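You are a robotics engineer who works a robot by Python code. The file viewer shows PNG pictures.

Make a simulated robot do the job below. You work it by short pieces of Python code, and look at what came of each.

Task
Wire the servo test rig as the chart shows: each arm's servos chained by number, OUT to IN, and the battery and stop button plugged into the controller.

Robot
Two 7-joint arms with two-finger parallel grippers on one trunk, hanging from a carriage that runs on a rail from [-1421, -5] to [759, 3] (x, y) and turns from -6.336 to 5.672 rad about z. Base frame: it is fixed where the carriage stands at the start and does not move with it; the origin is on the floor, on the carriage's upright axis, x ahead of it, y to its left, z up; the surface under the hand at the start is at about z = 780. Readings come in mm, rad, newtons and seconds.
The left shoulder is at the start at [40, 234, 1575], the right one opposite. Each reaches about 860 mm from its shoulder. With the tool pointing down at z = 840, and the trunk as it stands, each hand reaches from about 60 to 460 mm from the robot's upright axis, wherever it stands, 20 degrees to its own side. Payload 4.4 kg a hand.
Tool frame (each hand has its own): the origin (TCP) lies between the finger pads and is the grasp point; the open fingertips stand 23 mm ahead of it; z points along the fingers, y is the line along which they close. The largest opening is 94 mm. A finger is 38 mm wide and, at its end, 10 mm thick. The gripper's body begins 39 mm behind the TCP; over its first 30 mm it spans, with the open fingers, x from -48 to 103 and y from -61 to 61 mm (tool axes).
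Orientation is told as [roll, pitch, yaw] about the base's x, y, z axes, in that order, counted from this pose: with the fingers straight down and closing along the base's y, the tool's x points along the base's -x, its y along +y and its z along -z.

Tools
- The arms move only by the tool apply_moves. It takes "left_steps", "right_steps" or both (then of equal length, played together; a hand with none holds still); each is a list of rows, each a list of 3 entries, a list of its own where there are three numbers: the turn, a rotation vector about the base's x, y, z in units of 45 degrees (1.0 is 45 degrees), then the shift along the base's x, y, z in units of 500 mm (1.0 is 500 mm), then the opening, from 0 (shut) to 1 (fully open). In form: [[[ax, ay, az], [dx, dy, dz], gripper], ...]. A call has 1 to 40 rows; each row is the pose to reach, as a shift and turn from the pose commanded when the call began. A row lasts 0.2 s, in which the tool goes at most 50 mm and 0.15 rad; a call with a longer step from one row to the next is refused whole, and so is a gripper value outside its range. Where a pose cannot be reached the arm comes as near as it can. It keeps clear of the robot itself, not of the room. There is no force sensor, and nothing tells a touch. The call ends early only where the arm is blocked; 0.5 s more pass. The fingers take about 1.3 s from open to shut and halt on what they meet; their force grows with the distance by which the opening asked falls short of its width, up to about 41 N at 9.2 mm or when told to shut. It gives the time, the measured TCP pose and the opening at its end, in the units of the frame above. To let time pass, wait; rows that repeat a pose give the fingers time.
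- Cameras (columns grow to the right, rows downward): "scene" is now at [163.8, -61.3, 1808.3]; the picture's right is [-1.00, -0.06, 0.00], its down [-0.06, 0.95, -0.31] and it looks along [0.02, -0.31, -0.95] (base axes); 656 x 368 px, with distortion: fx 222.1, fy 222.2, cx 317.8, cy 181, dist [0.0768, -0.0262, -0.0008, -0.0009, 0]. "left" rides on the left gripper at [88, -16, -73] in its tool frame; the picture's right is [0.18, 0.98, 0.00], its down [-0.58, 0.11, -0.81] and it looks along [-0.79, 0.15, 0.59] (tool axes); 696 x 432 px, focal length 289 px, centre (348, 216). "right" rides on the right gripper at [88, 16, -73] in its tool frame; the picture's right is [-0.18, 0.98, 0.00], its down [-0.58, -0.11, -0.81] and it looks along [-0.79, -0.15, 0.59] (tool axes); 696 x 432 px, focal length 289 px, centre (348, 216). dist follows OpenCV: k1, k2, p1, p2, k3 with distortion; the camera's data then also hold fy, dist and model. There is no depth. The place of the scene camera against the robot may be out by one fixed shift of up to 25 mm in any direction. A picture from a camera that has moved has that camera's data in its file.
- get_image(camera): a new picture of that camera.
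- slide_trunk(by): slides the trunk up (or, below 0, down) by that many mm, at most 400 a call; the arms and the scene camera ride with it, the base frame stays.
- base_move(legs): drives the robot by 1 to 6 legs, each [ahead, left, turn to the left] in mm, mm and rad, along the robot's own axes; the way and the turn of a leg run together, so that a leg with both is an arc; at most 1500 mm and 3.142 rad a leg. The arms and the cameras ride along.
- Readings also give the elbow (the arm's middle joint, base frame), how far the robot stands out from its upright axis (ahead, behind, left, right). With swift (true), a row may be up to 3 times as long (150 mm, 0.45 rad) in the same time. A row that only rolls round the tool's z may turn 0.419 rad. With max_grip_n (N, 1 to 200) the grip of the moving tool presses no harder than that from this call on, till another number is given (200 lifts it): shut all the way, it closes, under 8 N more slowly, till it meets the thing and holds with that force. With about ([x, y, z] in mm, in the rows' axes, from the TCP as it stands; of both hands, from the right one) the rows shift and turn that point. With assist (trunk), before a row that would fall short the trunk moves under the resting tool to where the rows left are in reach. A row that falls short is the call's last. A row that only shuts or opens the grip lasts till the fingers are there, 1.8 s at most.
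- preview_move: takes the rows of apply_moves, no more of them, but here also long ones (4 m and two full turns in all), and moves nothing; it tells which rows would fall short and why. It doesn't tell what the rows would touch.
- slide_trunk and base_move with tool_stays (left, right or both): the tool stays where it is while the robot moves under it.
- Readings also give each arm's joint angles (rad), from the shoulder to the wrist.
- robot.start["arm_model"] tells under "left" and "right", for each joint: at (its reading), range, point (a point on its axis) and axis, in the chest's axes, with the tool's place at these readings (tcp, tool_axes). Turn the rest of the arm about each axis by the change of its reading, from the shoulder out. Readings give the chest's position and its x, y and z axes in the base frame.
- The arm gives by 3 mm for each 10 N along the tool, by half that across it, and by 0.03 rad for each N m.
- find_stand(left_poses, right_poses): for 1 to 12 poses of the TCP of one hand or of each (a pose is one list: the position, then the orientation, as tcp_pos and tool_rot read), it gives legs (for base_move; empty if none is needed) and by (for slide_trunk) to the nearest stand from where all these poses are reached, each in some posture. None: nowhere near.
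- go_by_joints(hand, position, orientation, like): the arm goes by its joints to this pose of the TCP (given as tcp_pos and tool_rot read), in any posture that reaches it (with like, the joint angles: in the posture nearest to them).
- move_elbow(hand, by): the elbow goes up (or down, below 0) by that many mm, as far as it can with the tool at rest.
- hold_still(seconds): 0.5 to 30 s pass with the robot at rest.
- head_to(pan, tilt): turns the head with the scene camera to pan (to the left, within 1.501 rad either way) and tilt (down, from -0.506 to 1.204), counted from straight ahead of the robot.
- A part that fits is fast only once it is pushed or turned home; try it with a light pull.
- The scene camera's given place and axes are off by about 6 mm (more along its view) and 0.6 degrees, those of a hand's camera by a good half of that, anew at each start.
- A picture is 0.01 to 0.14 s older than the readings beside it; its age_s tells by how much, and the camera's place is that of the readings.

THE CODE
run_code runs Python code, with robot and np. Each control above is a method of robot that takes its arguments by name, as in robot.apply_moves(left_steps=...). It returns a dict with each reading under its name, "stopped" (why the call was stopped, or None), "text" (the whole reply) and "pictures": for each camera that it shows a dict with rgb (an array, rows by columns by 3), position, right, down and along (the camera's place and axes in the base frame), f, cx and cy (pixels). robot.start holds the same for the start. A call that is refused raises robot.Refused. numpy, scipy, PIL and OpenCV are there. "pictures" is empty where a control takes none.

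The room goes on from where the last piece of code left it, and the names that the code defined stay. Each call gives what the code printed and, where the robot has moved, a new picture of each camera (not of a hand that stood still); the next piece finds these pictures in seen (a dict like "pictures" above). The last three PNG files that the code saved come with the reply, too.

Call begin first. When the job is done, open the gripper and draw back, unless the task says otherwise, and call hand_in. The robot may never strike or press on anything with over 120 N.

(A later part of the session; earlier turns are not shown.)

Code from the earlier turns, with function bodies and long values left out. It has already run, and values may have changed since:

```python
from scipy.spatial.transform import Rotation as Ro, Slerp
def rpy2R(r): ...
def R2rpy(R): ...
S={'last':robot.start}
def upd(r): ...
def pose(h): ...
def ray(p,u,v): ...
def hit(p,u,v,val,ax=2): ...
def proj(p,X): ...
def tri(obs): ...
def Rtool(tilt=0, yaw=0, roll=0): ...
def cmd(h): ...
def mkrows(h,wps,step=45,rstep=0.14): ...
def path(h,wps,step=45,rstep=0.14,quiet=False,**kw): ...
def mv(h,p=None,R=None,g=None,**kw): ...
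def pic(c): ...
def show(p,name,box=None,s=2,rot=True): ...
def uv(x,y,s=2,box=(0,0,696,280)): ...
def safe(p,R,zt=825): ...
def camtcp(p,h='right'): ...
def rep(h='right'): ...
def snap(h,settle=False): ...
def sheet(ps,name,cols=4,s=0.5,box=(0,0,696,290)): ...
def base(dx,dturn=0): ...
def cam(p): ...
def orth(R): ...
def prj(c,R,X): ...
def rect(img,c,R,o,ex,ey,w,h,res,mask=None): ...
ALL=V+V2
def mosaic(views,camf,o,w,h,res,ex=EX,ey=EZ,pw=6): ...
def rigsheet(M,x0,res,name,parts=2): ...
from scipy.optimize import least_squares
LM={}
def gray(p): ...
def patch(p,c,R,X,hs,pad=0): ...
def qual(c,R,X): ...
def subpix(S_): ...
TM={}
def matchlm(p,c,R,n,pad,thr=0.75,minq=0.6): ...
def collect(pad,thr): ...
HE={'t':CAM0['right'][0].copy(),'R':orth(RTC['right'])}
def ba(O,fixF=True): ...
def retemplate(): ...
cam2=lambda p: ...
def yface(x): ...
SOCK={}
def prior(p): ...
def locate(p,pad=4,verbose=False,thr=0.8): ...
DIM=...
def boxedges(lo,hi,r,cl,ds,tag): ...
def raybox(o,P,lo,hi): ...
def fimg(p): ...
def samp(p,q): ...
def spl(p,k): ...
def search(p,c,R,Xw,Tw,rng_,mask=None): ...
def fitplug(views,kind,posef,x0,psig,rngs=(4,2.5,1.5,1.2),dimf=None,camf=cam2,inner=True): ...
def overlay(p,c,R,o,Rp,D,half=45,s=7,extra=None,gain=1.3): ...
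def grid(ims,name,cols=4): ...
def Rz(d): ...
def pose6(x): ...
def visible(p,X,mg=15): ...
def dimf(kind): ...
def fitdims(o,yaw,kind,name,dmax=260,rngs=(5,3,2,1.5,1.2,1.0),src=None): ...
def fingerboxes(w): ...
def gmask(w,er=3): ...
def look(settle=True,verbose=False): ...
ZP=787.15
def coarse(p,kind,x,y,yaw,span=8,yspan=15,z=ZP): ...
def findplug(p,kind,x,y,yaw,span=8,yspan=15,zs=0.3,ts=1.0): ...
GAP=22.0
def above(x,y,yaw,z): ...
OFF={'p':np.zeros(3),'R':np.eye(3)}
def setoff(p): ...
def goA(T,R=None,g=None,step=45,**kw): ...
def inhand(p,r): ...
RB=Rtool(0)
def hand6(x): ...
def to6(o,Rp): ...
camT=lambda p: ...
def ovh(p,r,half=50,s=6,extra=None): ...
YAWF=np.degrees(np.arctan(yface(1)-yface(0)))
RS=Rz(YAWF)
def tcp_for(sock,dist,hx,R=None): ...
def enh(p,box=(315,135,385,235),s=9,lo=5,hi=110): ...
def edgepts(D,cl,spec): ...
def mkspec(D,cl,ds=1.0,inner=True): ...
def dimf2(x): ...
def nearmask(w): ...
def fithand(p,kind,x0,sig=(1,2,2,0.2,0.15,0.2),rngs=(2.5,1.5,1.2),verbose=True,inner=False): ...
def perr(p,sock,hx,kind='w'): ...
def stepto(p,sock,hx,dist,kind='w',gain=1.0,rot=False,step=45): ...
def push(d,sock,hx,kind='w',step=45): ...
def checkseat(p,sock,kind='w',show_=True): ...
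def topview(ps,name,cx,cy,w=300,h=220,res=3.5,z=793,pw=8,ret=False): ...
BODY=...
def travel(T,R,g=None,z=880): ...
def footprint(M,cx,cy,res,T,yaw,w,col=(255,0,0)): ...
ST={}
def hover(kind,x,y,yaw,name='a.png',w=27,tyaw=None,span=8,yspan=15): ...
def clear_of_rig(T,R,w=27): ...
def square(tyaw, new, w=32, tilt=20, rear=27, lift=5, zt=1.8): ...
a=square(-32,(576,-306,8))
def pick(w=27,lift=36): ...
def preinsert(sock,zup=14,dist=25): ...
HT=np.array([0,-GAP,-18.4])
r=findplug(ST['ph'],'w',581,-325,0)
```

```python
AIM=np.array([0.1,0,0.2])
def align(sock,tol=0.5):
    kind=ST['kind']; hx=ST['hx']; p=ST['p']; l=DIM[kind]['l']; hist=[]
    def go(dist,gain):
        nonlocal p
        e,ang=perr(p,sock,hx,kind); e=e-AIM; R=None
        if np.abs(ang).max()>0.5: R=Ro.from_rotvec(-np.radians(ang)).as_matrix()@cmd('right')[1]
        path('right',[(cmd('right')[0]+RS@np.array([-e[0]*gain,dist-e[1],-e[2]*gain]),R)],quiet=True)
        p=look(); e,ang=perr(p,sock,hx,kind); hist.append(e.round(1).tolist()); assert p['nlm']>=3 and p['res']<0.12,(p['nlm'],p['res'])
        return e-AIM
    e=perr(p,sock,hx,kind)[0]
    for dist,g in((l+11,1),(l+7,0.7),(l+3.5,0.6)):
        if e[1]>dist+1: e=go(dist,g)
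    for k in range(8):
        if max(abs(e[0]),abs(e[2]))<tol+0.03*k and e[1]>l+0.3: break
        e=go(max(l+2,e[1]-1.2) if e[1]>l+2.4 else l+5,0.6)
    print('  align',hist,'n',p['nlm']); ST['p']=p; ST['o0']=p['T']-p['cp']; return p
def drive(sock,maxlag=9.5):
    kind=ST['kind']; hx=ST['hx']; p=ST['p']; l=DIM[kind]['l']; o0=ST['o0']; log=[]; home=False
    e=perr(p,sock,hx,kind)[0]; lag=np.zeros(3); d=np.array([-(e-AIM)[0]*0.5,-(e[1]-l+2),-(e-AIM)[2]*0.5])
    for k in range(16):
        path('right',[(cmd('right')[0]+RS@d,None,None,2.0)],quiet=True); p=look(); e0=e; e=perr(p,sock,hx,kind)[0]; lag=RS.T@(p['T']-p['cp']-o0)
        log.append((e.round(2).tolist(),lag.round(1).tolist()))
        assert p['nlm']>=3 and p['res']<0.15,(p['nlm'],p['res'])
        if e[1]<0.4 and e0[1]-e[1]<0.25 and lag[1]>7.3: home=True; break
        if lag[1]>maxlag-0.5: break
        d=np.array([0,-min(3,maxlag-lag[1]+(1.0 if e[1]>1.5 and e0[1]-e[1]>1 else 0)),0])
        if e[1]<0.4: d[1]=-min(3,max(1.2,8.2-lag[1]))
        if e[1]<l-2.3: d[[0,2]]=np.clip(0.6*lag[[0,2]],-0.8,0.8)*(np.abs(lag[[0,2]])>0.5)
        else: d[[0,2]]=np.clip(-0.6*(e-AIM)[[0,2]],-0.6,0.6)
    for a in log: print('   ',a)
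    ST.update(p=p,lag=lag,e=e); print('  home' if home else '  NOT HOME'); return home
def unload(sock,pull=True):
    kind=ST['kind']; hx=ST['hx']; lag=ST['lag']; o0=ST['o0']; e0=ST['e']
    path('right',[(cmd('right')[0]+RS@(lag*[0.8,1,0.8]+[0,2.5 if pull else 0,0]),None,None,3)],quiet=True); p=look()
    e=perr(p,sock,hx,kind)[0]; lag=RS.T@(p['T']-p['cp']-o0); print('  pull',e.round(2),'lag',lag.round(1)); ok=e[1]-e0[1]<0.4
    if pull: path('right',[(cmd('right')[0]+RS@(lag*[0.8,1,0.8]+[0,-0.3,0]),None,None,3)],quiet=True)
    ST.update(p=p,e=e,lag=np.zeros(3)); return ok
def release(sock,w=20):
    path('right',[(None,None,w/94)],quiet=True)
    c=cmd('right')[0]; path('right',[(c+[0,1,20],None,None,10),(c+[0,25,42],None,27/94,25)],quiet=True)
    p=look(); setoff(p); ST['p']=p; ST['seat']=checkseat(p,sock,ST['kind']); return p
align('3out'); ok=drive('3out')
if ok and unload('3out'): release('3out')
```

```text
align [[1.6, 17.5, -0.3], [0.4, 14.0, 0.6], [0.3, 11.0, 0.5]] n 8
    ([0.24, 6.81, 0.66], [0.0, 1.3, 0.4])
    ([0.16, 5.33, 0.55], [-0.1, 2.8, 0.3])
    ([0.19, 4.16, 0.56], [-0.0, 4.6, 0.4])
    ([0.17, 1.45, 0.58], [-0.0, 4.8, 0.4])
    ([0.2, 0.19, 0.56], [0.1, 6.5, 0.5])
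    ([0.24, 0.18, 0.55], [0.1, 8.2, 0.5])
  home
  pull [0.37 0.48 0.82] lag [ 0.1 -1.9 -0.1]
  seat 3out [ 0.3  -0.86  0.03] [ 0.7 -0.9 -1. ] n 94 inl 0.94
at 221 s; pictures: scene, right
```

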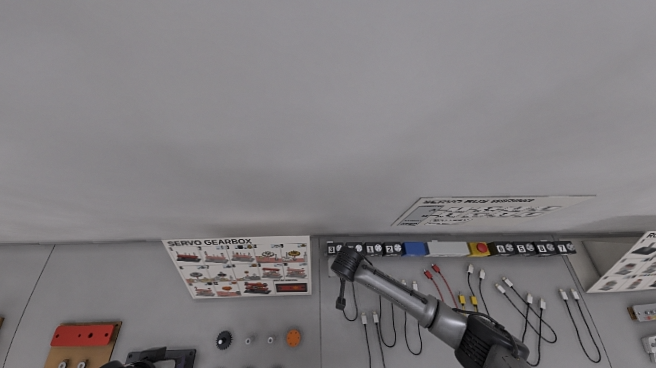

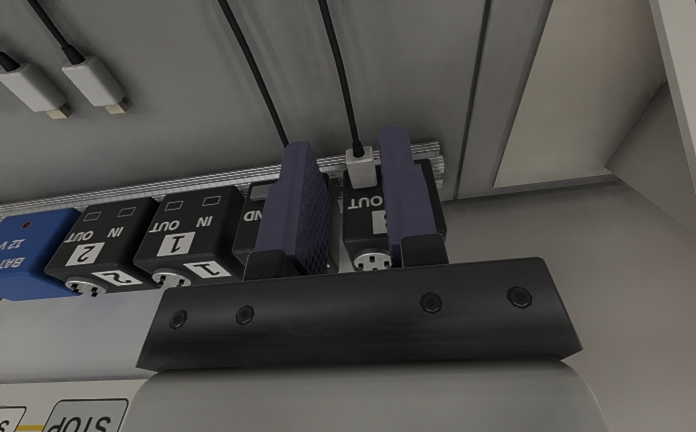

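```python
AIM=np.array([0.18,0,0.5])
def checkseat(p,sock,kind='w'):
    r=fitplug([p],kind,pose6,[*(SOCK[sock]+AIM),YAWF,0,0],[1,3,0.1,2,1,2],rngs=(3,2,1.2),inner=False)
    if r is None: print('  seat',sock,'not seen'); return None
    print('  seat',sock,(r['x'][:3]-SOCK[sock]-AIM).round(2),r['x'][3:].round(1),'n',r['n'],'inl',round(r['inl'],2)); return r
checkseat(ST['p'],'3out')
DONE=['4in','3out']
def doplug(sock,w=27,rw=20):
    pick(w); preinsert(sock); align(sock)
    if not drive(sock): return False
    if not unload(sock): print('PULL FAILED'); return False
    release(sock,rw); DONE.append(sock); return True
def findplug(p,kind,x,y,yaw,span=8,yspan=15,zs=0.3,ts=1.0):
    b=coarse(p,kind,x,y,yaw,span,yspan)
    r=fitplug([p],kind,pose6,[*b[1:],0,0],[3,3,zs,5,ts,ts],rngs=(2.5,1.5,1.2),inner=False)
    print('  plug',r['x'].round(2),'n',r['n'],'med',round(r['med'],2),'inl',round(r['inl'],2),'score',round(b[0],1))
    return r
hover('w',411,-293.5,-5)
```

```text
seat 3out [ 0.18 -0.25  0.01] [ 0.6 -0.5 -0.6] n 94 inl 0.95
  loc [ 411.96 -276.71  877.47] n 15 res 0.029 sd [0.05 0.04 0.06] vs prior [-0.36  0.98  0.23]
  plug [ 411.23 -293.58  787.12   -5.27    0.32    0.5 ] n 128 med 0.11 inl 1.0 score 18.1
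  clear 36.6
at 223 s; pictures: scene, right, a.png
```

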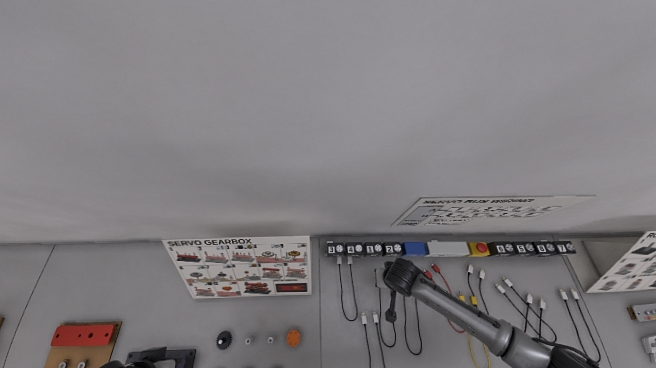

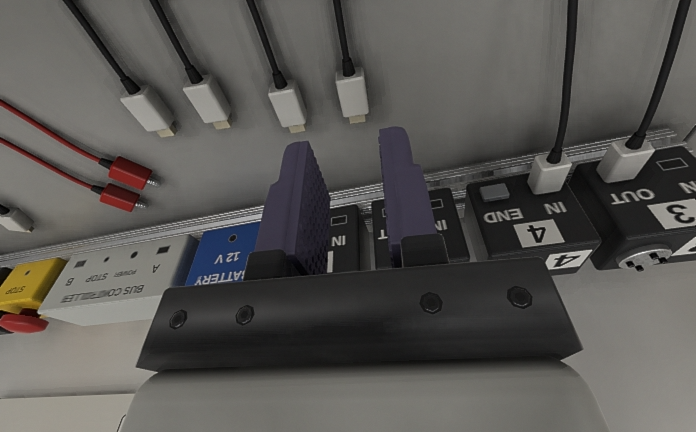

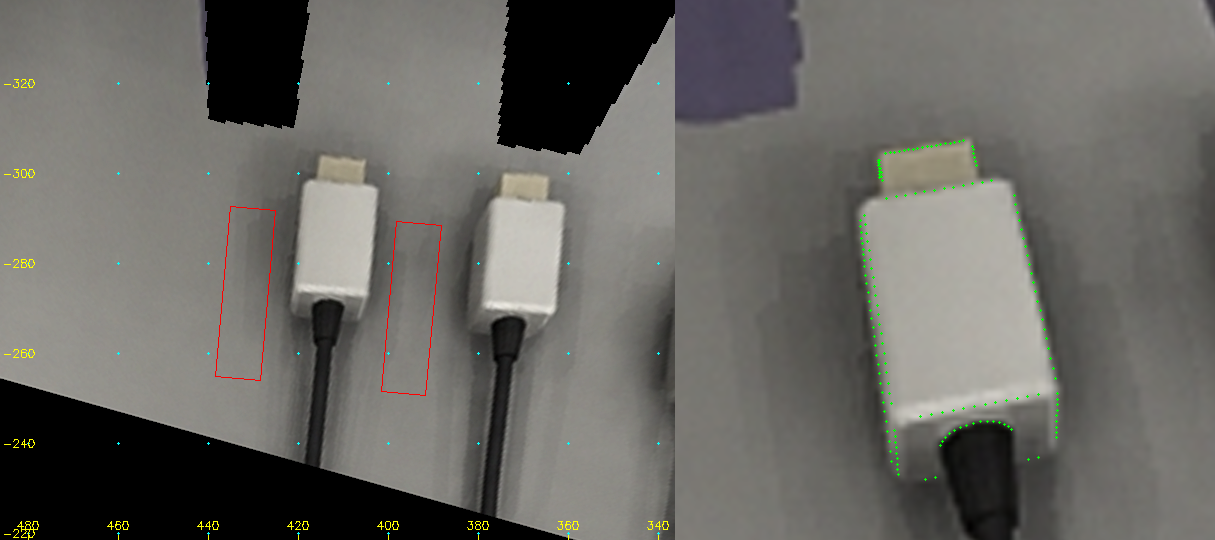

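```python
if doplug('1out'):
    travel([385,-280,890],Rtool(0,0),50/94); p=look(verbose=True); setoff(p)
    topview([p],'a.png',370,-290,300,150,4,z=790)
```

```text
hand [  1.18 -23.45 -30.16   0.33  -0.09  -0.13] n 106 med 0.15 inl 0.84 sd [0.08 0.37 0.37 0.29 0.15 0.2 ]
  hand [ -1.35 -22.65 -17.37   0.28  -0.09  -0.09] n 93 med 0.12 inl 0.87 sd [0.08 0.35 0.3  0.29 0.1  0.19]
  z by readings -17.72
  width 14.8
  loc [ 420.18 -311.36  841.87] n 6 res 0.038 sd [0.06 0.05 0.04] vs prior [ 0.67 -0.1  -0.39]
  hand [  0.19 -22.79 -17.39   0.    -0.1    0.01] n 66 med 0.19 inl 0.91 sd [0.08 0.27 0.22 0.1  0.13 0.1 ]
  hand [  0.18 -22.99 -17.53   0.04  -0.18   0.02] n 65 med 0.2 inl 0.89 sd [0.24 0.99 0.75 0.18 0.47 0.2 ]
  err [ 0.227 24.92   3.481] [-0.093  0.058 -0.046]
  align [[0.8, 17.9, 0.3], [-0.2, 14.9, -0.7], [-0.1, 11.0, -0.8], [-0.2, 9.8, 0.5]] n 8
    ([-0.28, 6.78, 0.41], [-0.3, 1.2, 0.1])
    ([0.15, 5.84, 0.41], [0.3, 3.1, 0.3])
    ([0.21, 4.56, 0.36], [0.3, 4.9, 0.2])
    ([0.22, 0.58, 0.36], [0.3, 3.9, 0.1])
    ([0.24, -0.1, 0.32], [0.4, 6.2, 0.2])
    ([0.25, -0.11, 0.31], [0.3, 8.1, 0.3])
  home
  pull [ 0.24 -0.07  0.41] lag [-0.  -2.2 -0.3]
  seat 1out [ 0.16 -0.27  0.01] [ 0.4 -0.8 -0.4] n 98 inl 0.95
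  loc [ 385.19 -278.78  888.68] n 21 res 0.022 sd [0.03 0.04 0.05] vs prior [ 0.16 -0.55 -0.28]
at 248 s; pictures: scene, right, a.png
```

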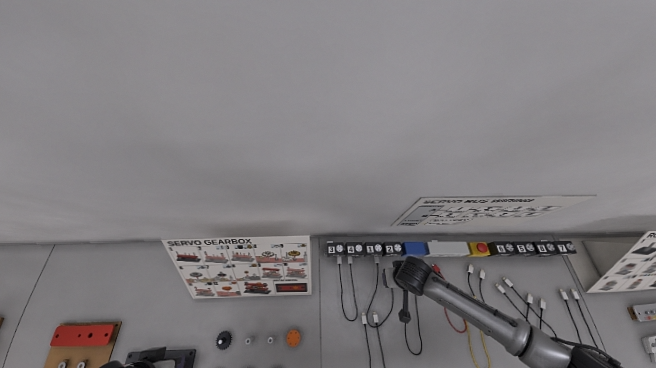

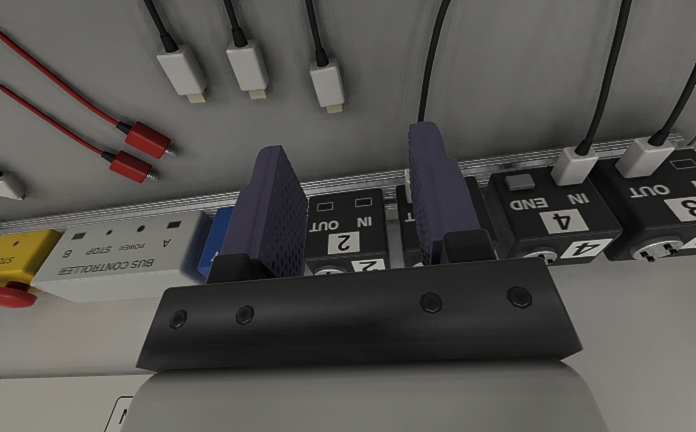

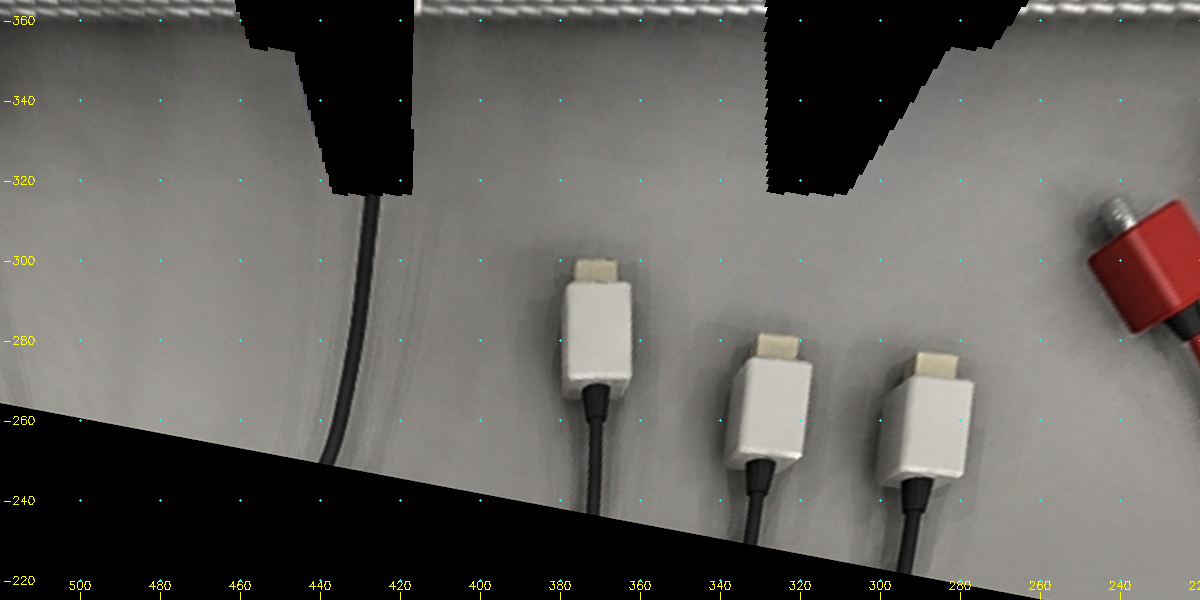

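```python
def survey(x,y,name='a.png',z=900,w=340,h=200,tilt=-12,res=4,dy=20):
    travel([x,y,z],Rtool(tilt,0),60/94); p=look(); setoff(p); ST['sv']=p
    topview([p],name,x,y+dy,w,h,res,z=789); return p
r=hover('w',371,-292,0,'b.png')
if r['inl']>0.8 and doplug('2in'):
    survey(450,-215,z=930)
```

```text
loc [ 370.61 -273.25  878.06] n 19 res 0.021 sd [0.04 0.03 0.06] vs prior [-0.62  0.2  -0.09]
  plug [ 370.68 -292.97  787.17    0.49    0.11    0.36] n 128 med 0.1 inl 1.0 score 17.9
  clear 40.1
  hand [  2.39 -23.02 -31.39   0.05   0.01   0.4 ] n 112 med 0.18 inl 0.88 sd [0.08 0.37 0.35 0.27 0.14 0.19]
  hand [ -0.76 -21.26 -17.6   -0.22  -0.01   0.43] n 104 med 0.16 inl 0.96 sd [0.08 0.33 0.29 0.27 0.1  0.19]
  z by readings -17.64
  width 14.7
  loc [ 381.22 -314.    837.75] n 8 res 0.023 sd [0.04 0.03 0.04] vs prior [-0.61 -0.78  0.3 ]
  hand [  0.19 -21.52 -17.66  -0.     0.05   0.  ] n 64 med 0.21 inl 0.81 sd [0.08 0.26 0.22 0.1  0.14 0.1 ]
  hand [  0.24 -21.4  -17.63   0.03   0.44   0.01] n 64 med 0.14 inl 0.83 sd [0.2  0.81 0.63 0.18 0.41 0.2 ]
  err [ 1.238 23.688 -0.972] [-0.004  0.139 -0.01 ]
  align [[0.4, 17.9, 0.1], [-0.5, 14.9, 0.1], [0.5, 11.0, 1.0], [-0.5, 10.0, 0.9], [0.5, 10.1, 0.9]] n 12
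    ([-0.35, 6.91, 0.65], [-0.7, 1.3, 0.1])
    ([-0.15, 5.64, 0.64], [-0.6, 3.0, 0.1])
    ([-0.19, 4.83, 0.63], [-0.7, 5.2, 0.2])
    ([-0.11, 0.95, 0.61], [-0.5, 4.3, 0.2])
    ([-0.1, 0.28, 0.54], [-0.5, 6.6, 0.2])
    ([-0.09, 0.25, 0.52], [-0.5, 8.1, 0.2])
  home
  pull [-0.1   0.3   0.66] lag [-0.1 -2.2 -0.2]
  seat 2in [-0.23 -0.21  0.01] [ 0.6 -0.5  0.2] n 95 inl 0.93
at 277 s; pictures: scene, right, b.png, a.png
```

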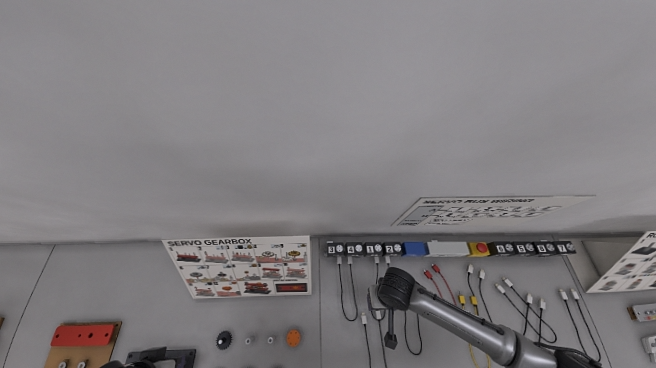

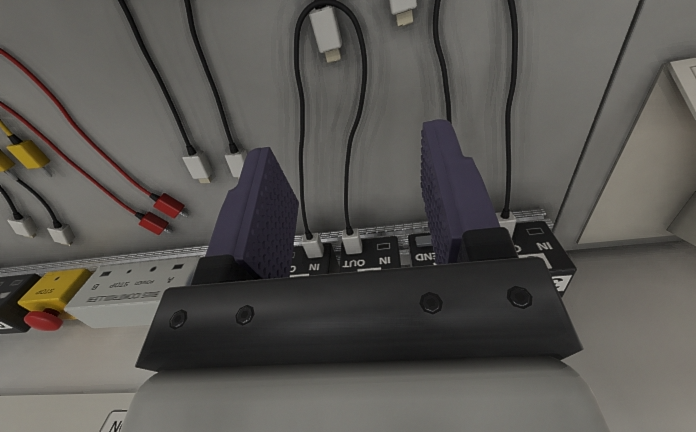

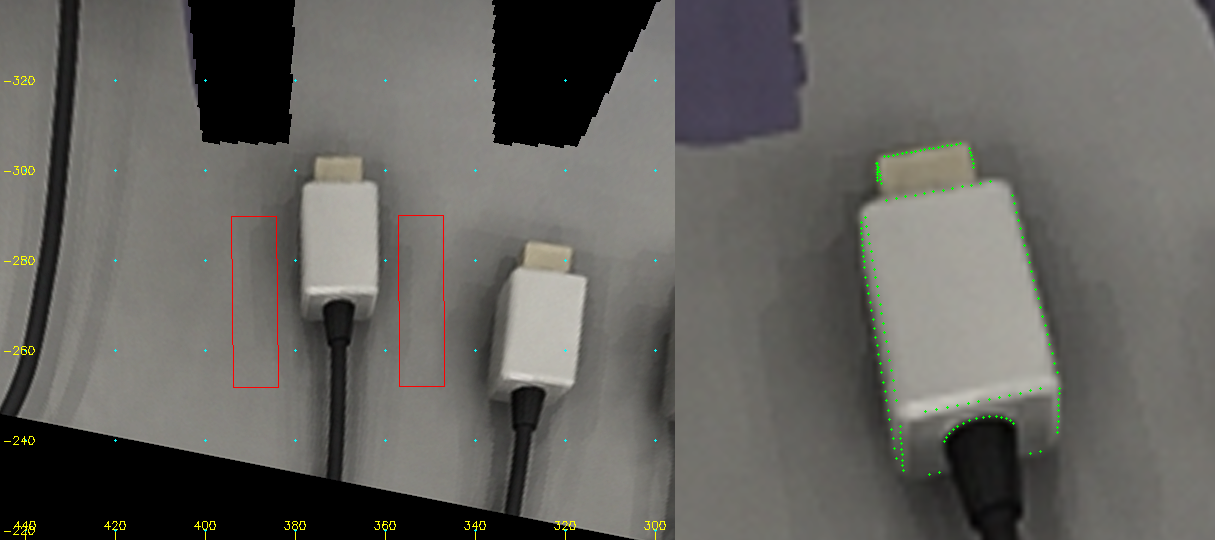

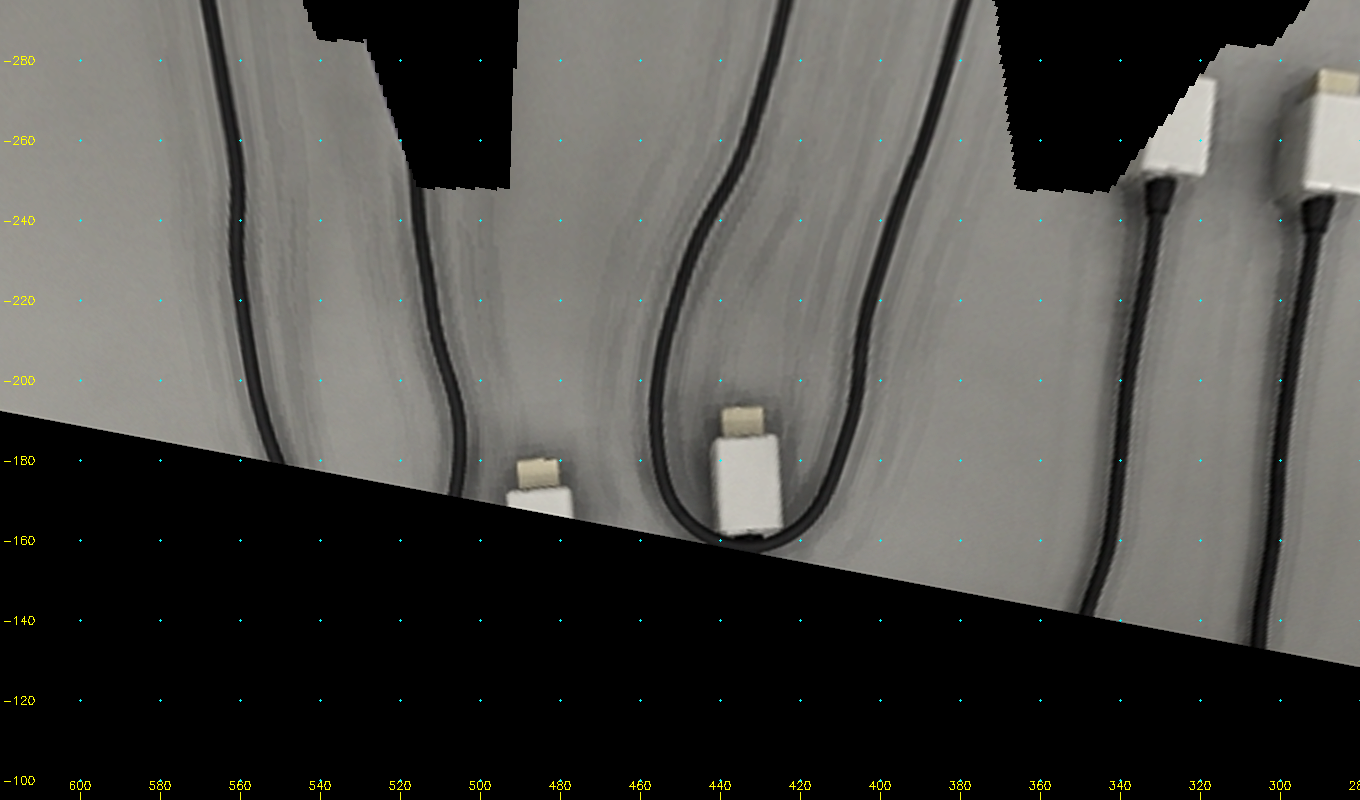

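```python
def movecable(x,y,yaw,tx,ty,tyaw,lift=26,w=18,zt=805.8,zend=810):
    R=Rtool(0,yaw); travel([x,y,860],R,w/94); p=look(); setoff(p)
    goA([x,y,zt+8],R,step=20); p=look(); setoff(p); goA([x,y,zt],R,step=8)
    path('right',[(None,None,0)],quiet=True,max_grip_n=10); print('  width',S['last']['right_grip_width'])
    ST['mc0']=look(False)
    c=cmd('right')[0]; N=c+[tx-x,ty-y,0]; Rc=OFF['R'].T@Rtool(0,tyaw)
    path('right',[(c+[0,0,lift],None,None,7),(N+[0,0,lift],Rc,None,10)],quiet=True); ST['mc1']=look(False)
    path('right',[(N+[0,0,zend-zt],None,None,7)],quiet=True)
    path('right',[(None,None,w/94)],quiet=True,max_grip_n=200)
    path('right',[(cmd('right')[0]+[0,0,40],None,None,14)],quiet=True)
movecable(452,-214,-14,408,-214,3)
sheet([ST['mc0'],ST['mc1']],'b.png',2,1)
survey(440,-185,z=930,dy=-10)
```

```text
width 3.2
at 289 s; pictures: scene, right, b.png, a.png
```

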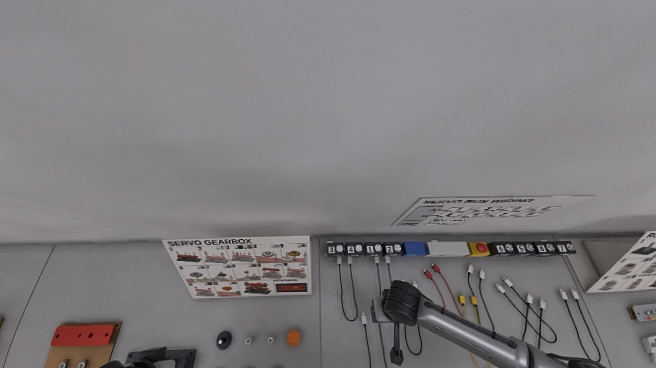

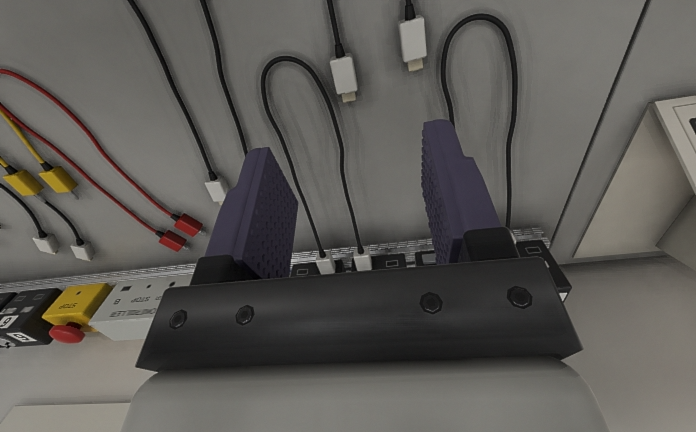

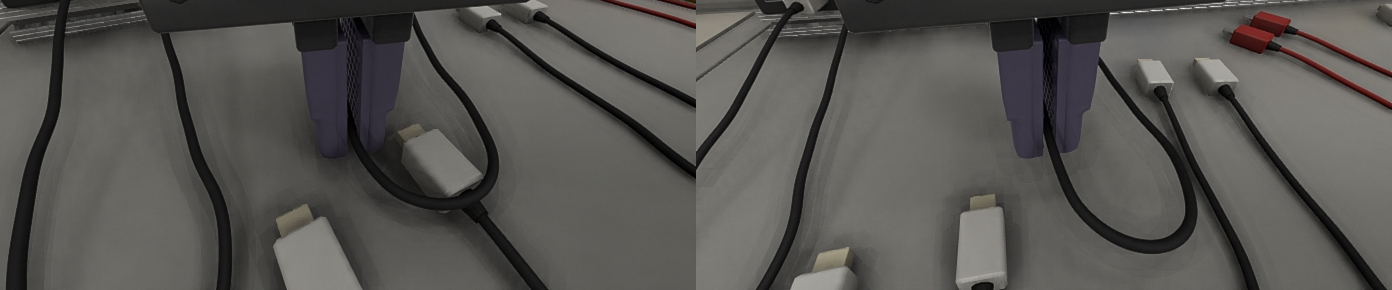

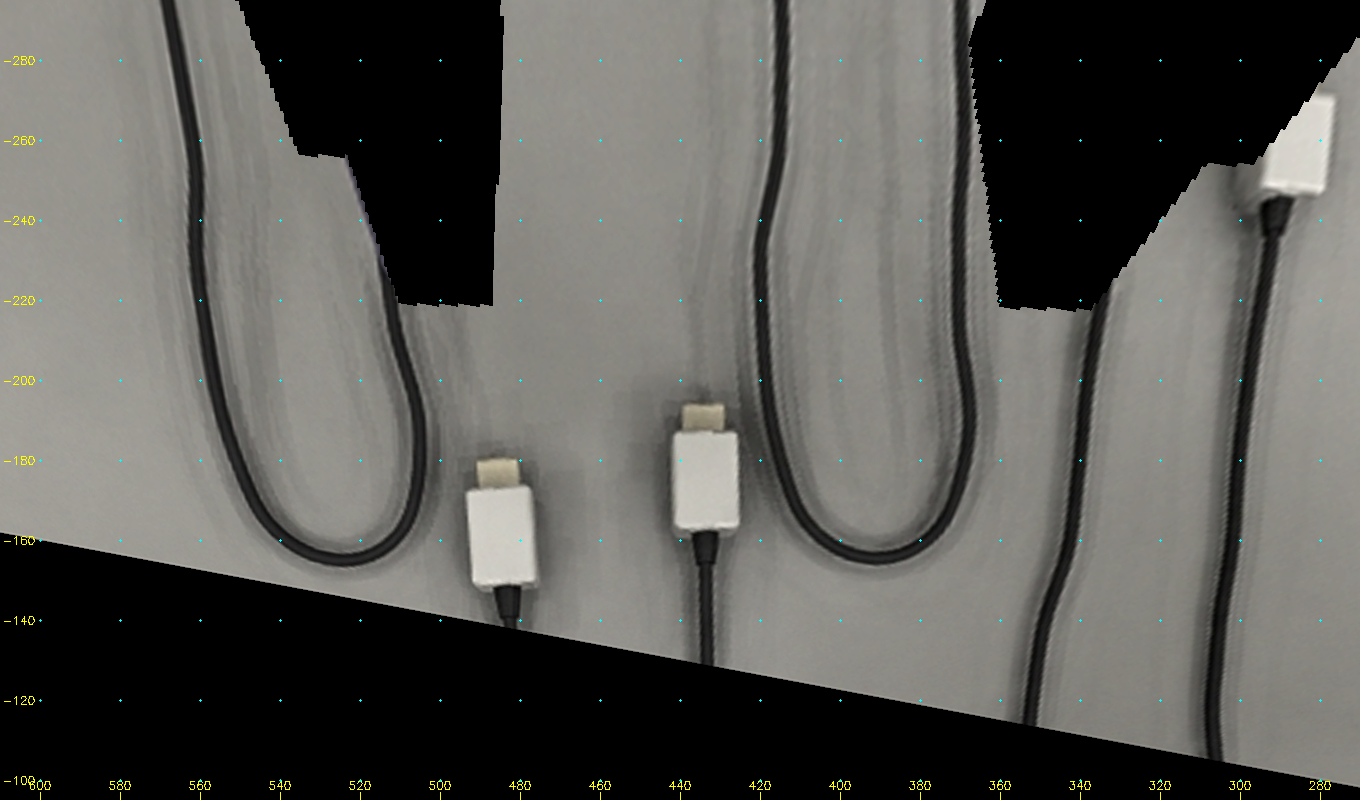

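```python
def handfit_table(p,kind,xy,yaw,span,sig):
    b=coarse(p,kind,*xy,yaw,span,0.1); h0=to6(p['TR'].T@(np.array(b[1:4])-p['T']),p['TR'].T@Rz(yaw))
    return fithand(p,kind,h0,sig)
def pick(w=27,lift=36,slide=0,zh=818):
    kind=ST['kind']; x,y,z,yaw=ST['plug'][:4]; R=Rtool(0,yaw)
    cl=clear_of_rig(above(x,y,yaw,805),R,w); assert cl>3.5,cl
    goA(above(x,y,yaw,870),R,w/94); goA(above(x,y,yaw,zh),R,step=22)
    p1=look(); f1=handfit_table(p1,kind,(x,y),yaw,3.5,(1.5,1.5,0.6,1.5,.15,.2)); h1=f1['x']; ST.update(p1=p1,f1=f1)
    assert abs(h1[0])<4.5 and abs(h1[1]+GAP)<5 and f1['inl']>0.65,(h1,f1['inl'])
    d=Rz(yaw)@(h1[:3]-HT); c=cmd('right')[0]; sl=Rz(yaw)@[0,slide,0]
    path('right',([(c+sl+d*[1,1,0],None,None,15),(c+sl+d+[0,0,0.5],None,None,8)] if slide else [])+[(c+d,None,None,8)],quiet=True)
    for k in range(3):
        p2=look(); f2=handfit_table(p2,kind,(p2['T']+p2['TR']@RB.T@HT)[:2],yaw,2.8,(1.5,1.5,0.5,1.5,.1,.2)); h2=f2['x']; print('  z by readings',round(ZP-p2['T'][2],2)); ST.update(p2=p2,f2=f2)
        assert f2['inl']>0.65
        if -23.8<h2[1]<-21.0 and h2[2]>-20.3: break
        d=Rz(yaw)@(h2[:3]-HT); print('  extra corr',d.round(1)); path('right',[(cmd('right')[0]+d,None,None,10)],quiet=True)
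    else: raise RuntimeError('no good grasp place')
    path('right',[(None,None,0)],quiet=True); wd=S['last']['right_grip_width']; print('  width',wd); assert 14<wd<15.7
    path('right',[(cmd('right')[0]+[0,0,lift],None,None,12)],quiet=True)
    ST.update(hx=np.array([0.15,h2[1],h2[2],0,h2[4],0]))
    setoff(look())
def doplug(sock,w=27,rw=19,slide=0,zup=14):
    pick(w,slide=slide); preinsert(sock,zup); align(sock)
    if not drive(sock): return False
    if not unload(sock): print('PULL FAILED'); return False
    release(sock,rw); DONE.append(sock); return True
r=hover('w',485,-173,2,'b.png')
if r['inl']>0.8:
    pick(25,slide=16); preinsert('3in',18)
```

```text
loc [ 484.49 -152.46  879.22] n 2 res 0.015 sd [0.44 0.42 0.29] vs prior [-0.1  -0.18  0.83]
  plug [ 484.65 -172.14  787.17    4.37   -0.03    0.35] n 129 med 0.09 inl 0.99 score 17.9
  clear 158.4
  hand [  0.1  -21.97 -28.44   0.16  -0.11  -0.08] n 111 med 0.15 inl 0.86 sd [0.08 0.36 0.35 0.29 0.14 0.2 ]
  hand [ -0.02 -20.75 -19.17   0.03  -0.14  -0.07] n 102 med 0.15 inl 0.88 sd [0.08 0.33 0.3  0.27 0.1  0.19]
  z by readings -19.51
  extra corr [-0.1  1.2 -0.8]
  hand [ -0.25 -22.92 -18.27   0.06  -0.15  -0.09] n 106 med 0.14 inl 0.86 sd [0.08 0.34 0.3  0.27 0.1  0.19]
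  z by readings -18.49
  width 14.9
  loc [ 587.24 -311.13  839.37] n 4 res 0.039 sd [0.17 0.21 0.14] vs prior [-1.15 -0.04  0.15]
  hand [  0.14 -22.9  -18.28  -0.    -0.13   0.  ] n 65 med 0.13 inl 0.91 sd [0.07 0.26 0.22 0.1  0.13 0.1 ]
  hand [  0.24 -22.44 -17.95  -0.01   0.16   0.01] n 65 med 0.13 inl 0.89 sd [0.2  0.82 0.63 0.18 0.41 0.2 ]
  err [-2.391 24.332  0.165] [-0.346  0.077  0.267]
at 303 s; pictures: scene, right, b.png
```

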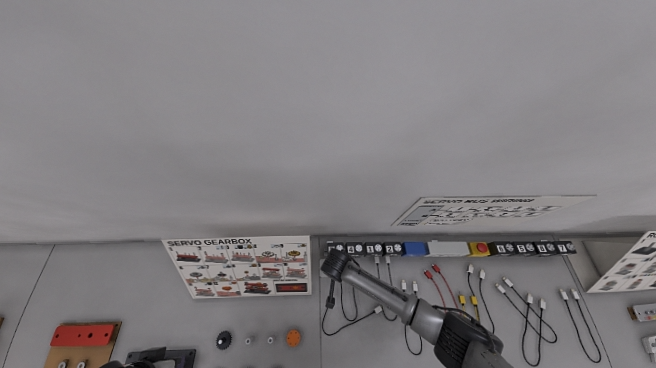

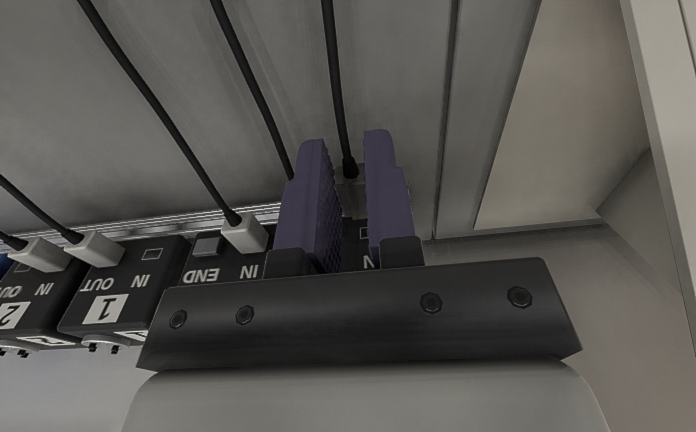

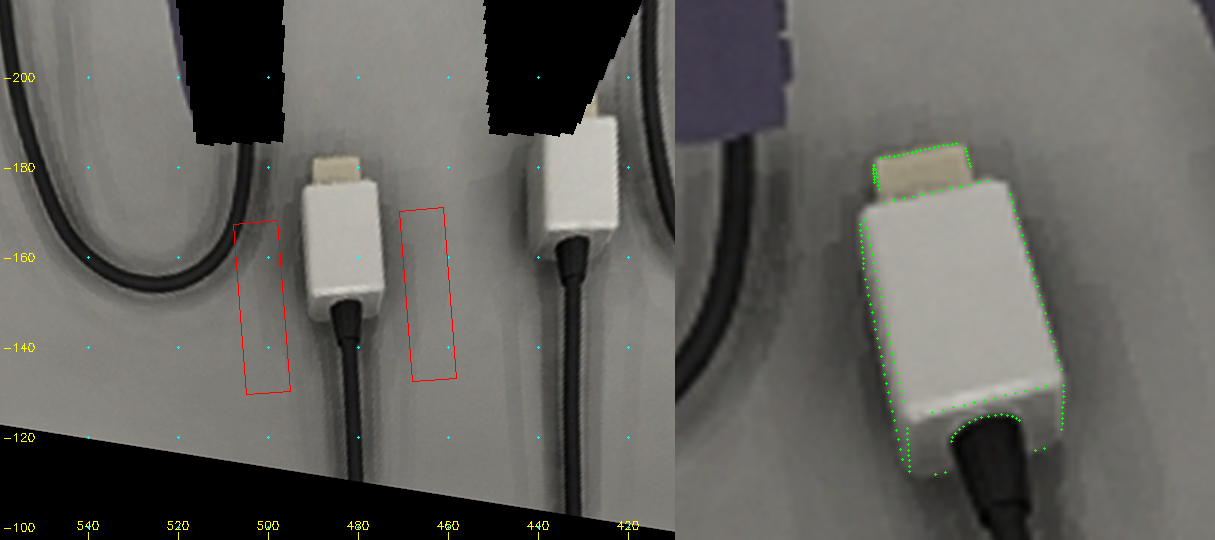

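```python
ALLN=list(LM)
def locate(p,pad=4,verbose=False,thr=0.8):
    tm,Rm=prior(p); R=Rm@HE['R']; c=tm+Rm@HE['t']; nm=[n for n in LM if n not in DONE]
    for it,pd in enumerate((pad,1.5)):
        ob=[(LM[n][0],r[0],n) for n in nm for r in [matchlm(p,c,R,n,pd,thr,0.5)] if r]
        if len(ob)<2: break
        X=np.array([o[0] for o in ob]);q=np.array([o[1] for o in ob])
        def f(x):
            Rt=Ro.from_rotvec(x[3:]/200).as_matrix()@Rm; t=tm+x[:3]
            e=(prj(t+Rt@HE['t'],Rt@HE['R'],X)-q)/0.07; e=e/(1+(e**2).sum(1,keepdims=True)/6)**0.45
            return np.concatenate([e.ravel(),x[:3]/0.6,x[3:]/200/0.0007])
        s0=least_squares(lambda x:np.concatenate([((prj(tm+x+Rm@HE['t'],Rm@HE['R'],X)-q)/0.3).ravel(),x/0.6]),np.zeros(3),loss='soft_l1')
        s=least_squares(f,np.r_[s0.x,0,0,0]); Rt=Ro.from_rotvec(s.x[3:]/200).as_matrix()@Rm; t=tm+s.x[:3]
        R=Rt@HE['R']; c=t+Rt@HE['t']
    p['c'],p['R']=c,R; p['TR']=R@HE['R'].T; p['T']=c-p['TR']@HE['t']; p['nlm']=len(ob); p['lms']=[o[2] for o in ob]
    if len(ob)>=2:
        p['res']=np.median(np.linalg.norm(prj(c,R,X)-q,axis=1)); p['sd']=np.sqrt(np.diag(np.linalg.inv(s.jac.T@s.jac)))[:3]
    else: p['res']=-1;p['sd']=np.ones(3)*0.5
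    if verbose: print('  loc',p['T'].round(2),'n',len(ob),'res',round(p['res'],3),'sd',p['sd'].round(2),'vs prior',(p['T']-tm).round(2))
    return p
# extra small landmarks: halves of the IN / OUT words and the labels' lower corners
def addlm(n,X,hs):
    X=np.array(X,float); X[1]=yface(X[0]); acc=0;W=0
    for p in ALL:
        qq=qual(p['c'],p['R'],X)
        if qq<0.6: continue
        im,m=patch(p,p['c'],p['R'],X,hs)
        if m.min()>0: acc=acc+im*qq**4;W+=qq**4
    if W>0: LM[n]=[X,hs]; TM[n]=(acc/W).astype(np.float32)
for k in '34126587':
    x=SOCK[k+'in'][0]-15
    addlm(k+'N',[x+12.5,0,839],(4,5)); addlm(k+'O',[x-8,0,839],(5,5)); addlm(k+'T',[x-22,0,839],(5,5))
    addlm(k+'cl',[x+10,0,847.5],(3.5,3.2)); addlm(k+'cr',[x-10,0,847.5],(3.5,3.2))
p=locate(ST['p'],verbose=True); print(p['lms'])
align('3in'); print(ST['p']['lms'],ST['p']['sd']); ok=drive('3in')
if ok and unload('3in'):
    release('3in',19); DONE.append('3in'); survey(440,-185,z=930,dy=-10)
```

```text
loc [ 587.23 -311.09  839.4 ] n 11 res 0.042 sd [0.14 0.2  0.12] vs prior [-1.16 -0.    0.18]
['1tin', '1tout', '1in', '2tin', '1N', '1O', '1T', '1cl', '1cr', '2N', '2O']
  align [[0.2, 18.0, 0.8], [1.2, 14.9, 0.7], [0.0, 10.3, 0.5]] n 14
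['4tin', '4tout', '1tin', '1tout', '1in', '4N', '4O', '4T', '1N', '1O', '1T', '1cl', '1cr', '2N'] [0.076 0.141 0.089]
    ([0.08, 7.77, 0.58], [-0.0, 2.3, 0.1])
    ([0.54, 6.9, 0.66], [0.4, 4.3, 0.3])
    ([0.31, 5.02, 0.66], [0.2, 5.4, 0.3])
    ([0.2, 0.86, 0.57], [0.2, 4.3, 0.2])
    ([0.16, 0.09, 0.47], [0.2, 6.5, 0.1])
    ([0.13, -0.02, 0.41], [0.1, 7.3, 0.1])
  home
  pull [0.12 0.   0.5 ] lag [ 0.  -2.2 -0.3]
  seat 3in [ 0.15 -0.11  0.01] [ 0.7 -0.9 -0.3] n 99 inl 0.96
at 320 s; pictures: scene, right, a.png
```

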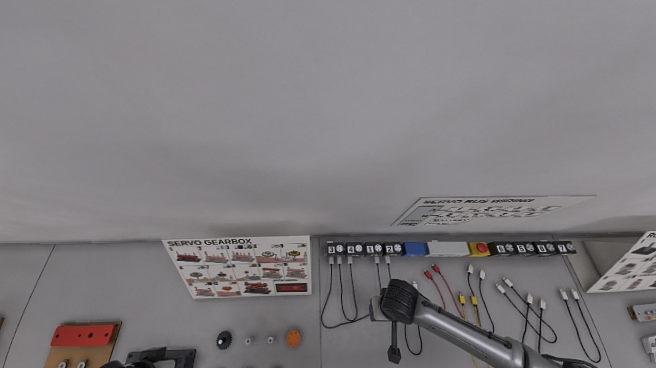

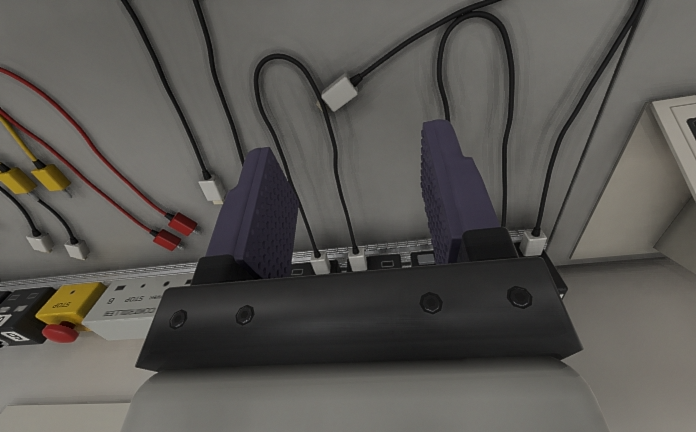

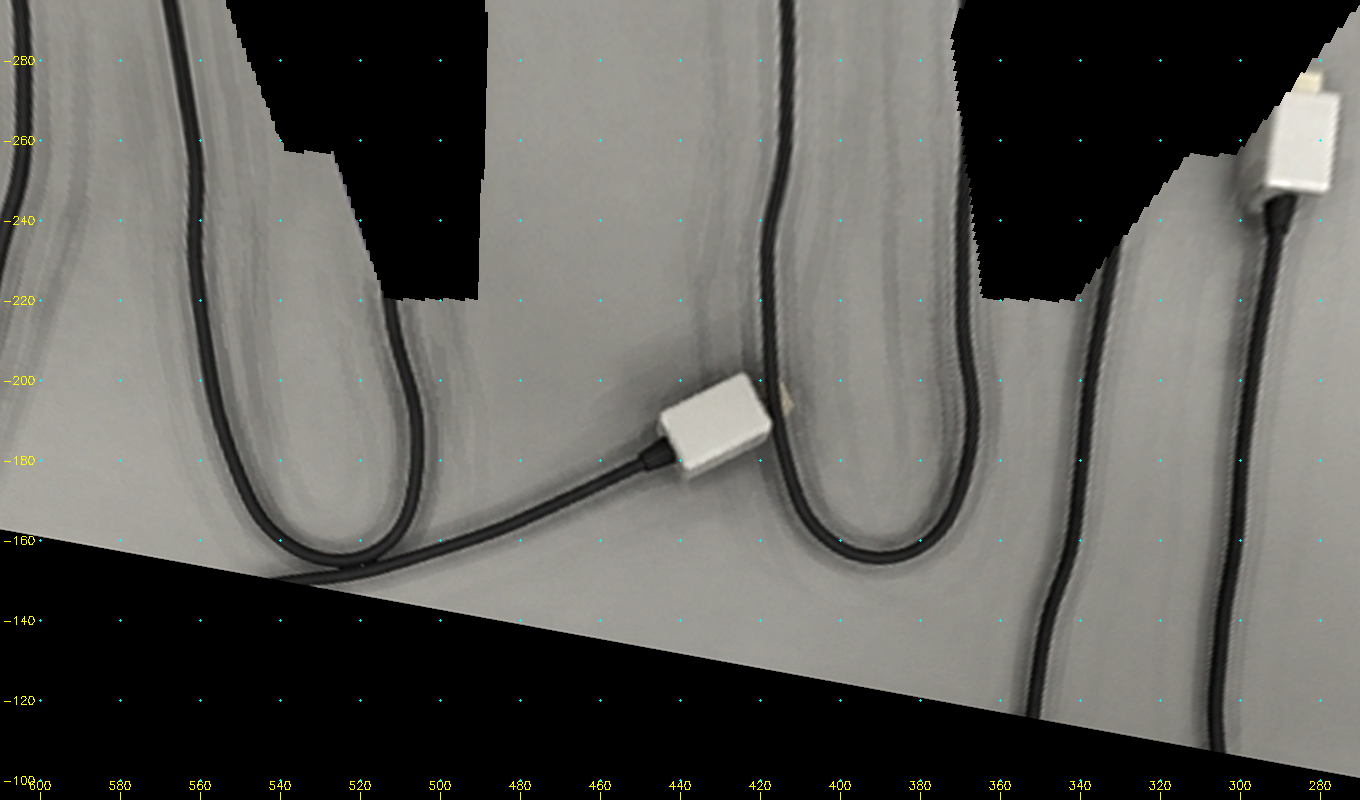

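```python
rows,_=mkrows('right',[([440,-186,878],Rtool(0,-65)),([440,-186,806],None)]); print(robot.preview_move(right_steps=rows)['text'])
r=hover('w',421,-194,-65,'b.png',tyaw=-65)
```

```text
every row is in reach
  loc [ 434.88 -182.9   880.9 ] n 13 res 0.033 sd [0.09 0.12 0.13] vs prior [0.7  0.33 0.48]
  plug [ 420.6  -194.25  787.18  -63.62   -0.59    0.41] n 121 med 0.11 inl 0.88 score 16.6
  clear 117.3
at 322 s; pictures: scene, right, b.png
```

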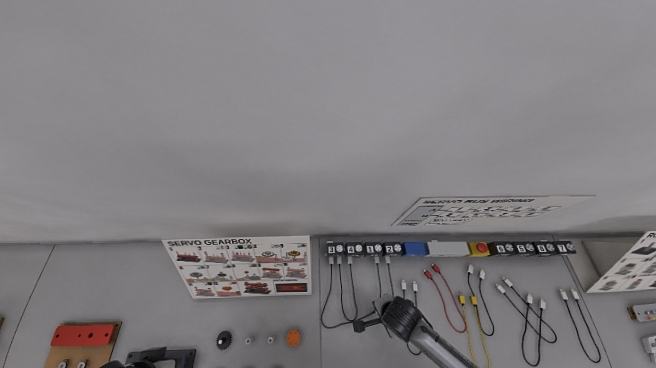

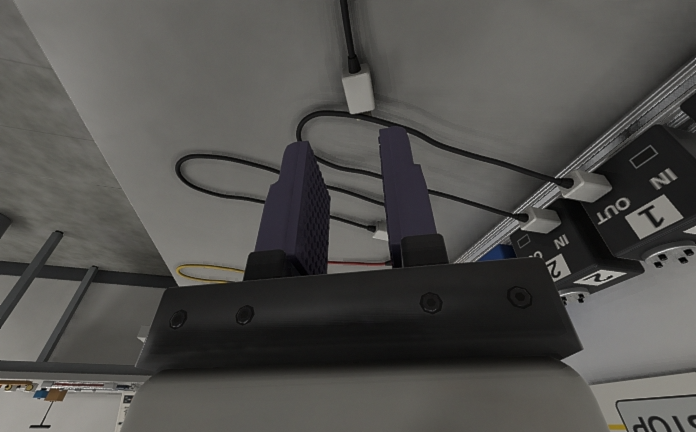

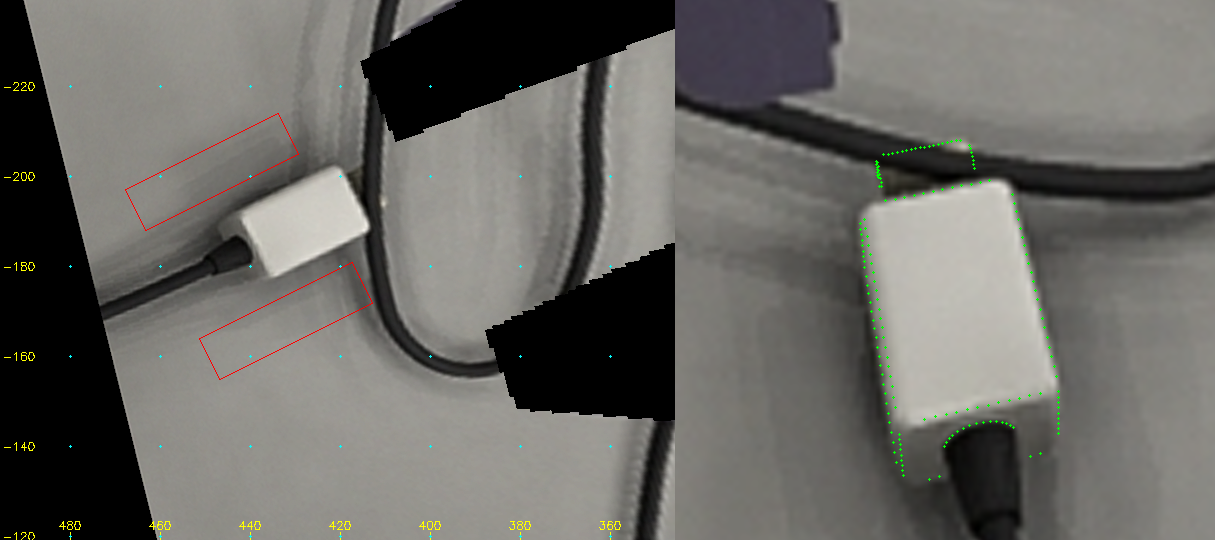

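```python
def pick(w=27,lift=36,slide=0,zh=818,back=0):
    kind=ST['kind']; x,y,z,yaw=ST['plug'][:4]; R=Rtool(0,yaw)
    cl=clear_of_rig(above(x,y,yaw,805),R,w); assert cl>3.5,cl
    goA(above(x,y,yaw,870),R,w/94); goA(above(x,y,yaw,zh),R,step=22)
    p1=look(); f1=handfit_table(p1,kind,(x,y),yaw,3.5,(1.5,1.5,0.6,1.5,.15,.2)); h1=f1['x']; ST.update(p1=p1,f1=f1)
    assert abs(h1[0])<4.5 and abs(h1[1]+GAP)<5 and f1['inl']>0.65,(h1,f1['inl'])
    d=Rz(yaw)@(h1[:3]-HT); c=cmd('right')[0]; sl=Rz(yaw)@[0,slide,0]
    path('right',([(c+sl+d*[1,1,0],None,None,15),(c+sl+d+[0,0,0.5],None,None,8)] if slide else [])+[(c+d,None,None,8)],quiet=True)
    for k in range(3):
        p2=look(); f2=handfit_table(p2,kind,(p2['T']+p2['TR']@RB.T@HT)[:2],yaw,2.8,(1.5,1.5,0.5,1.5,.1,.2)); h2=f2['x']; print('  z by readings',round(ZP-p2['T'][2],2)); ST.update(p2=p2,f2=f2)
        assert f2['inl']>0.65
        if -23.8<h2[1]<-21.0 and h2[2]>-20.3: break
        d=Rz(yaw)@(h2[:3]-HT); print('  extra corr',d.round(1)); path('right',[(cmd('right')[0]+d,None,None,10)],quiet=True)
    else: raise RuntimeError('no good grasp place')
    path('right',[(None,None,0)],quiet=True); wd=S['last']['right_grip_width']; print('  width',wd); assert 14<wd<15.7
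    c=cmd('right')[0]; bk=Rz(yaw)@[0,back,0]
    path('right',([(c+[0,0,1.5],None,None,12),(c+bk+[0,0,2],None,None,8)] if back else [])+[(c+bk+[0,0,lift],None,None,12)],quiet=True)
    ST.update(hx=np.array([0.15,h2[1],h2[2],0,h2[4],0]))
    setoff(look())
pick(25,slide=10,back=16); preinsert('2out',55)
```

```text
hand [ -1.15 -21.4  -29.44   0.23   0.    -0.12] n 105 med 0.26 inl 0.83 sd [0.09 0.39 0.38 0.31 0.14 0.2 ]
  hand [  0.45 -22.22 -20.45   0.44   0.03  -0.12] n 106 med 0.32 inl 0.65 sd [0.08 0.4  0.36 0.29 0.1  0.2 ]
  z by readings -20.8
  extra corr [ 0.  -0.5 -2.1]
  hand [  0.51 -21.08 -17.29   0.21   0.04  -0.13] n 101 med 0.14 inl 0.83 sd [0.08 0.35 0.3  0.27 0.1  0.19]
  z by readings -17.74
  width 14.4
  loc [ 351.17 -311.94  840.95] n 15 res 0.021 sd [0.03 0.02 0.03] vs prior [0.1  0.26 0.35]
  hand [  0.25 -21.22 -17.41  -0.01   0.09   0.  ] n 60 med 0.19 inl 0.9 sd [0.08 0.26 0.22 0.1  0.14 0.1 ]
  hand [  0.31 -21.09 -17.42   0.04   0.48   0.  ] n 60 med 0.13 inl 0.9 sd [0.19 0.78 0.62 0.18 0.41 0.2 ]
  err [ 1.255 26.2    2.479] [ 0.178 -0.013 -0.055]
at 336 s; pictures: scene, right
```

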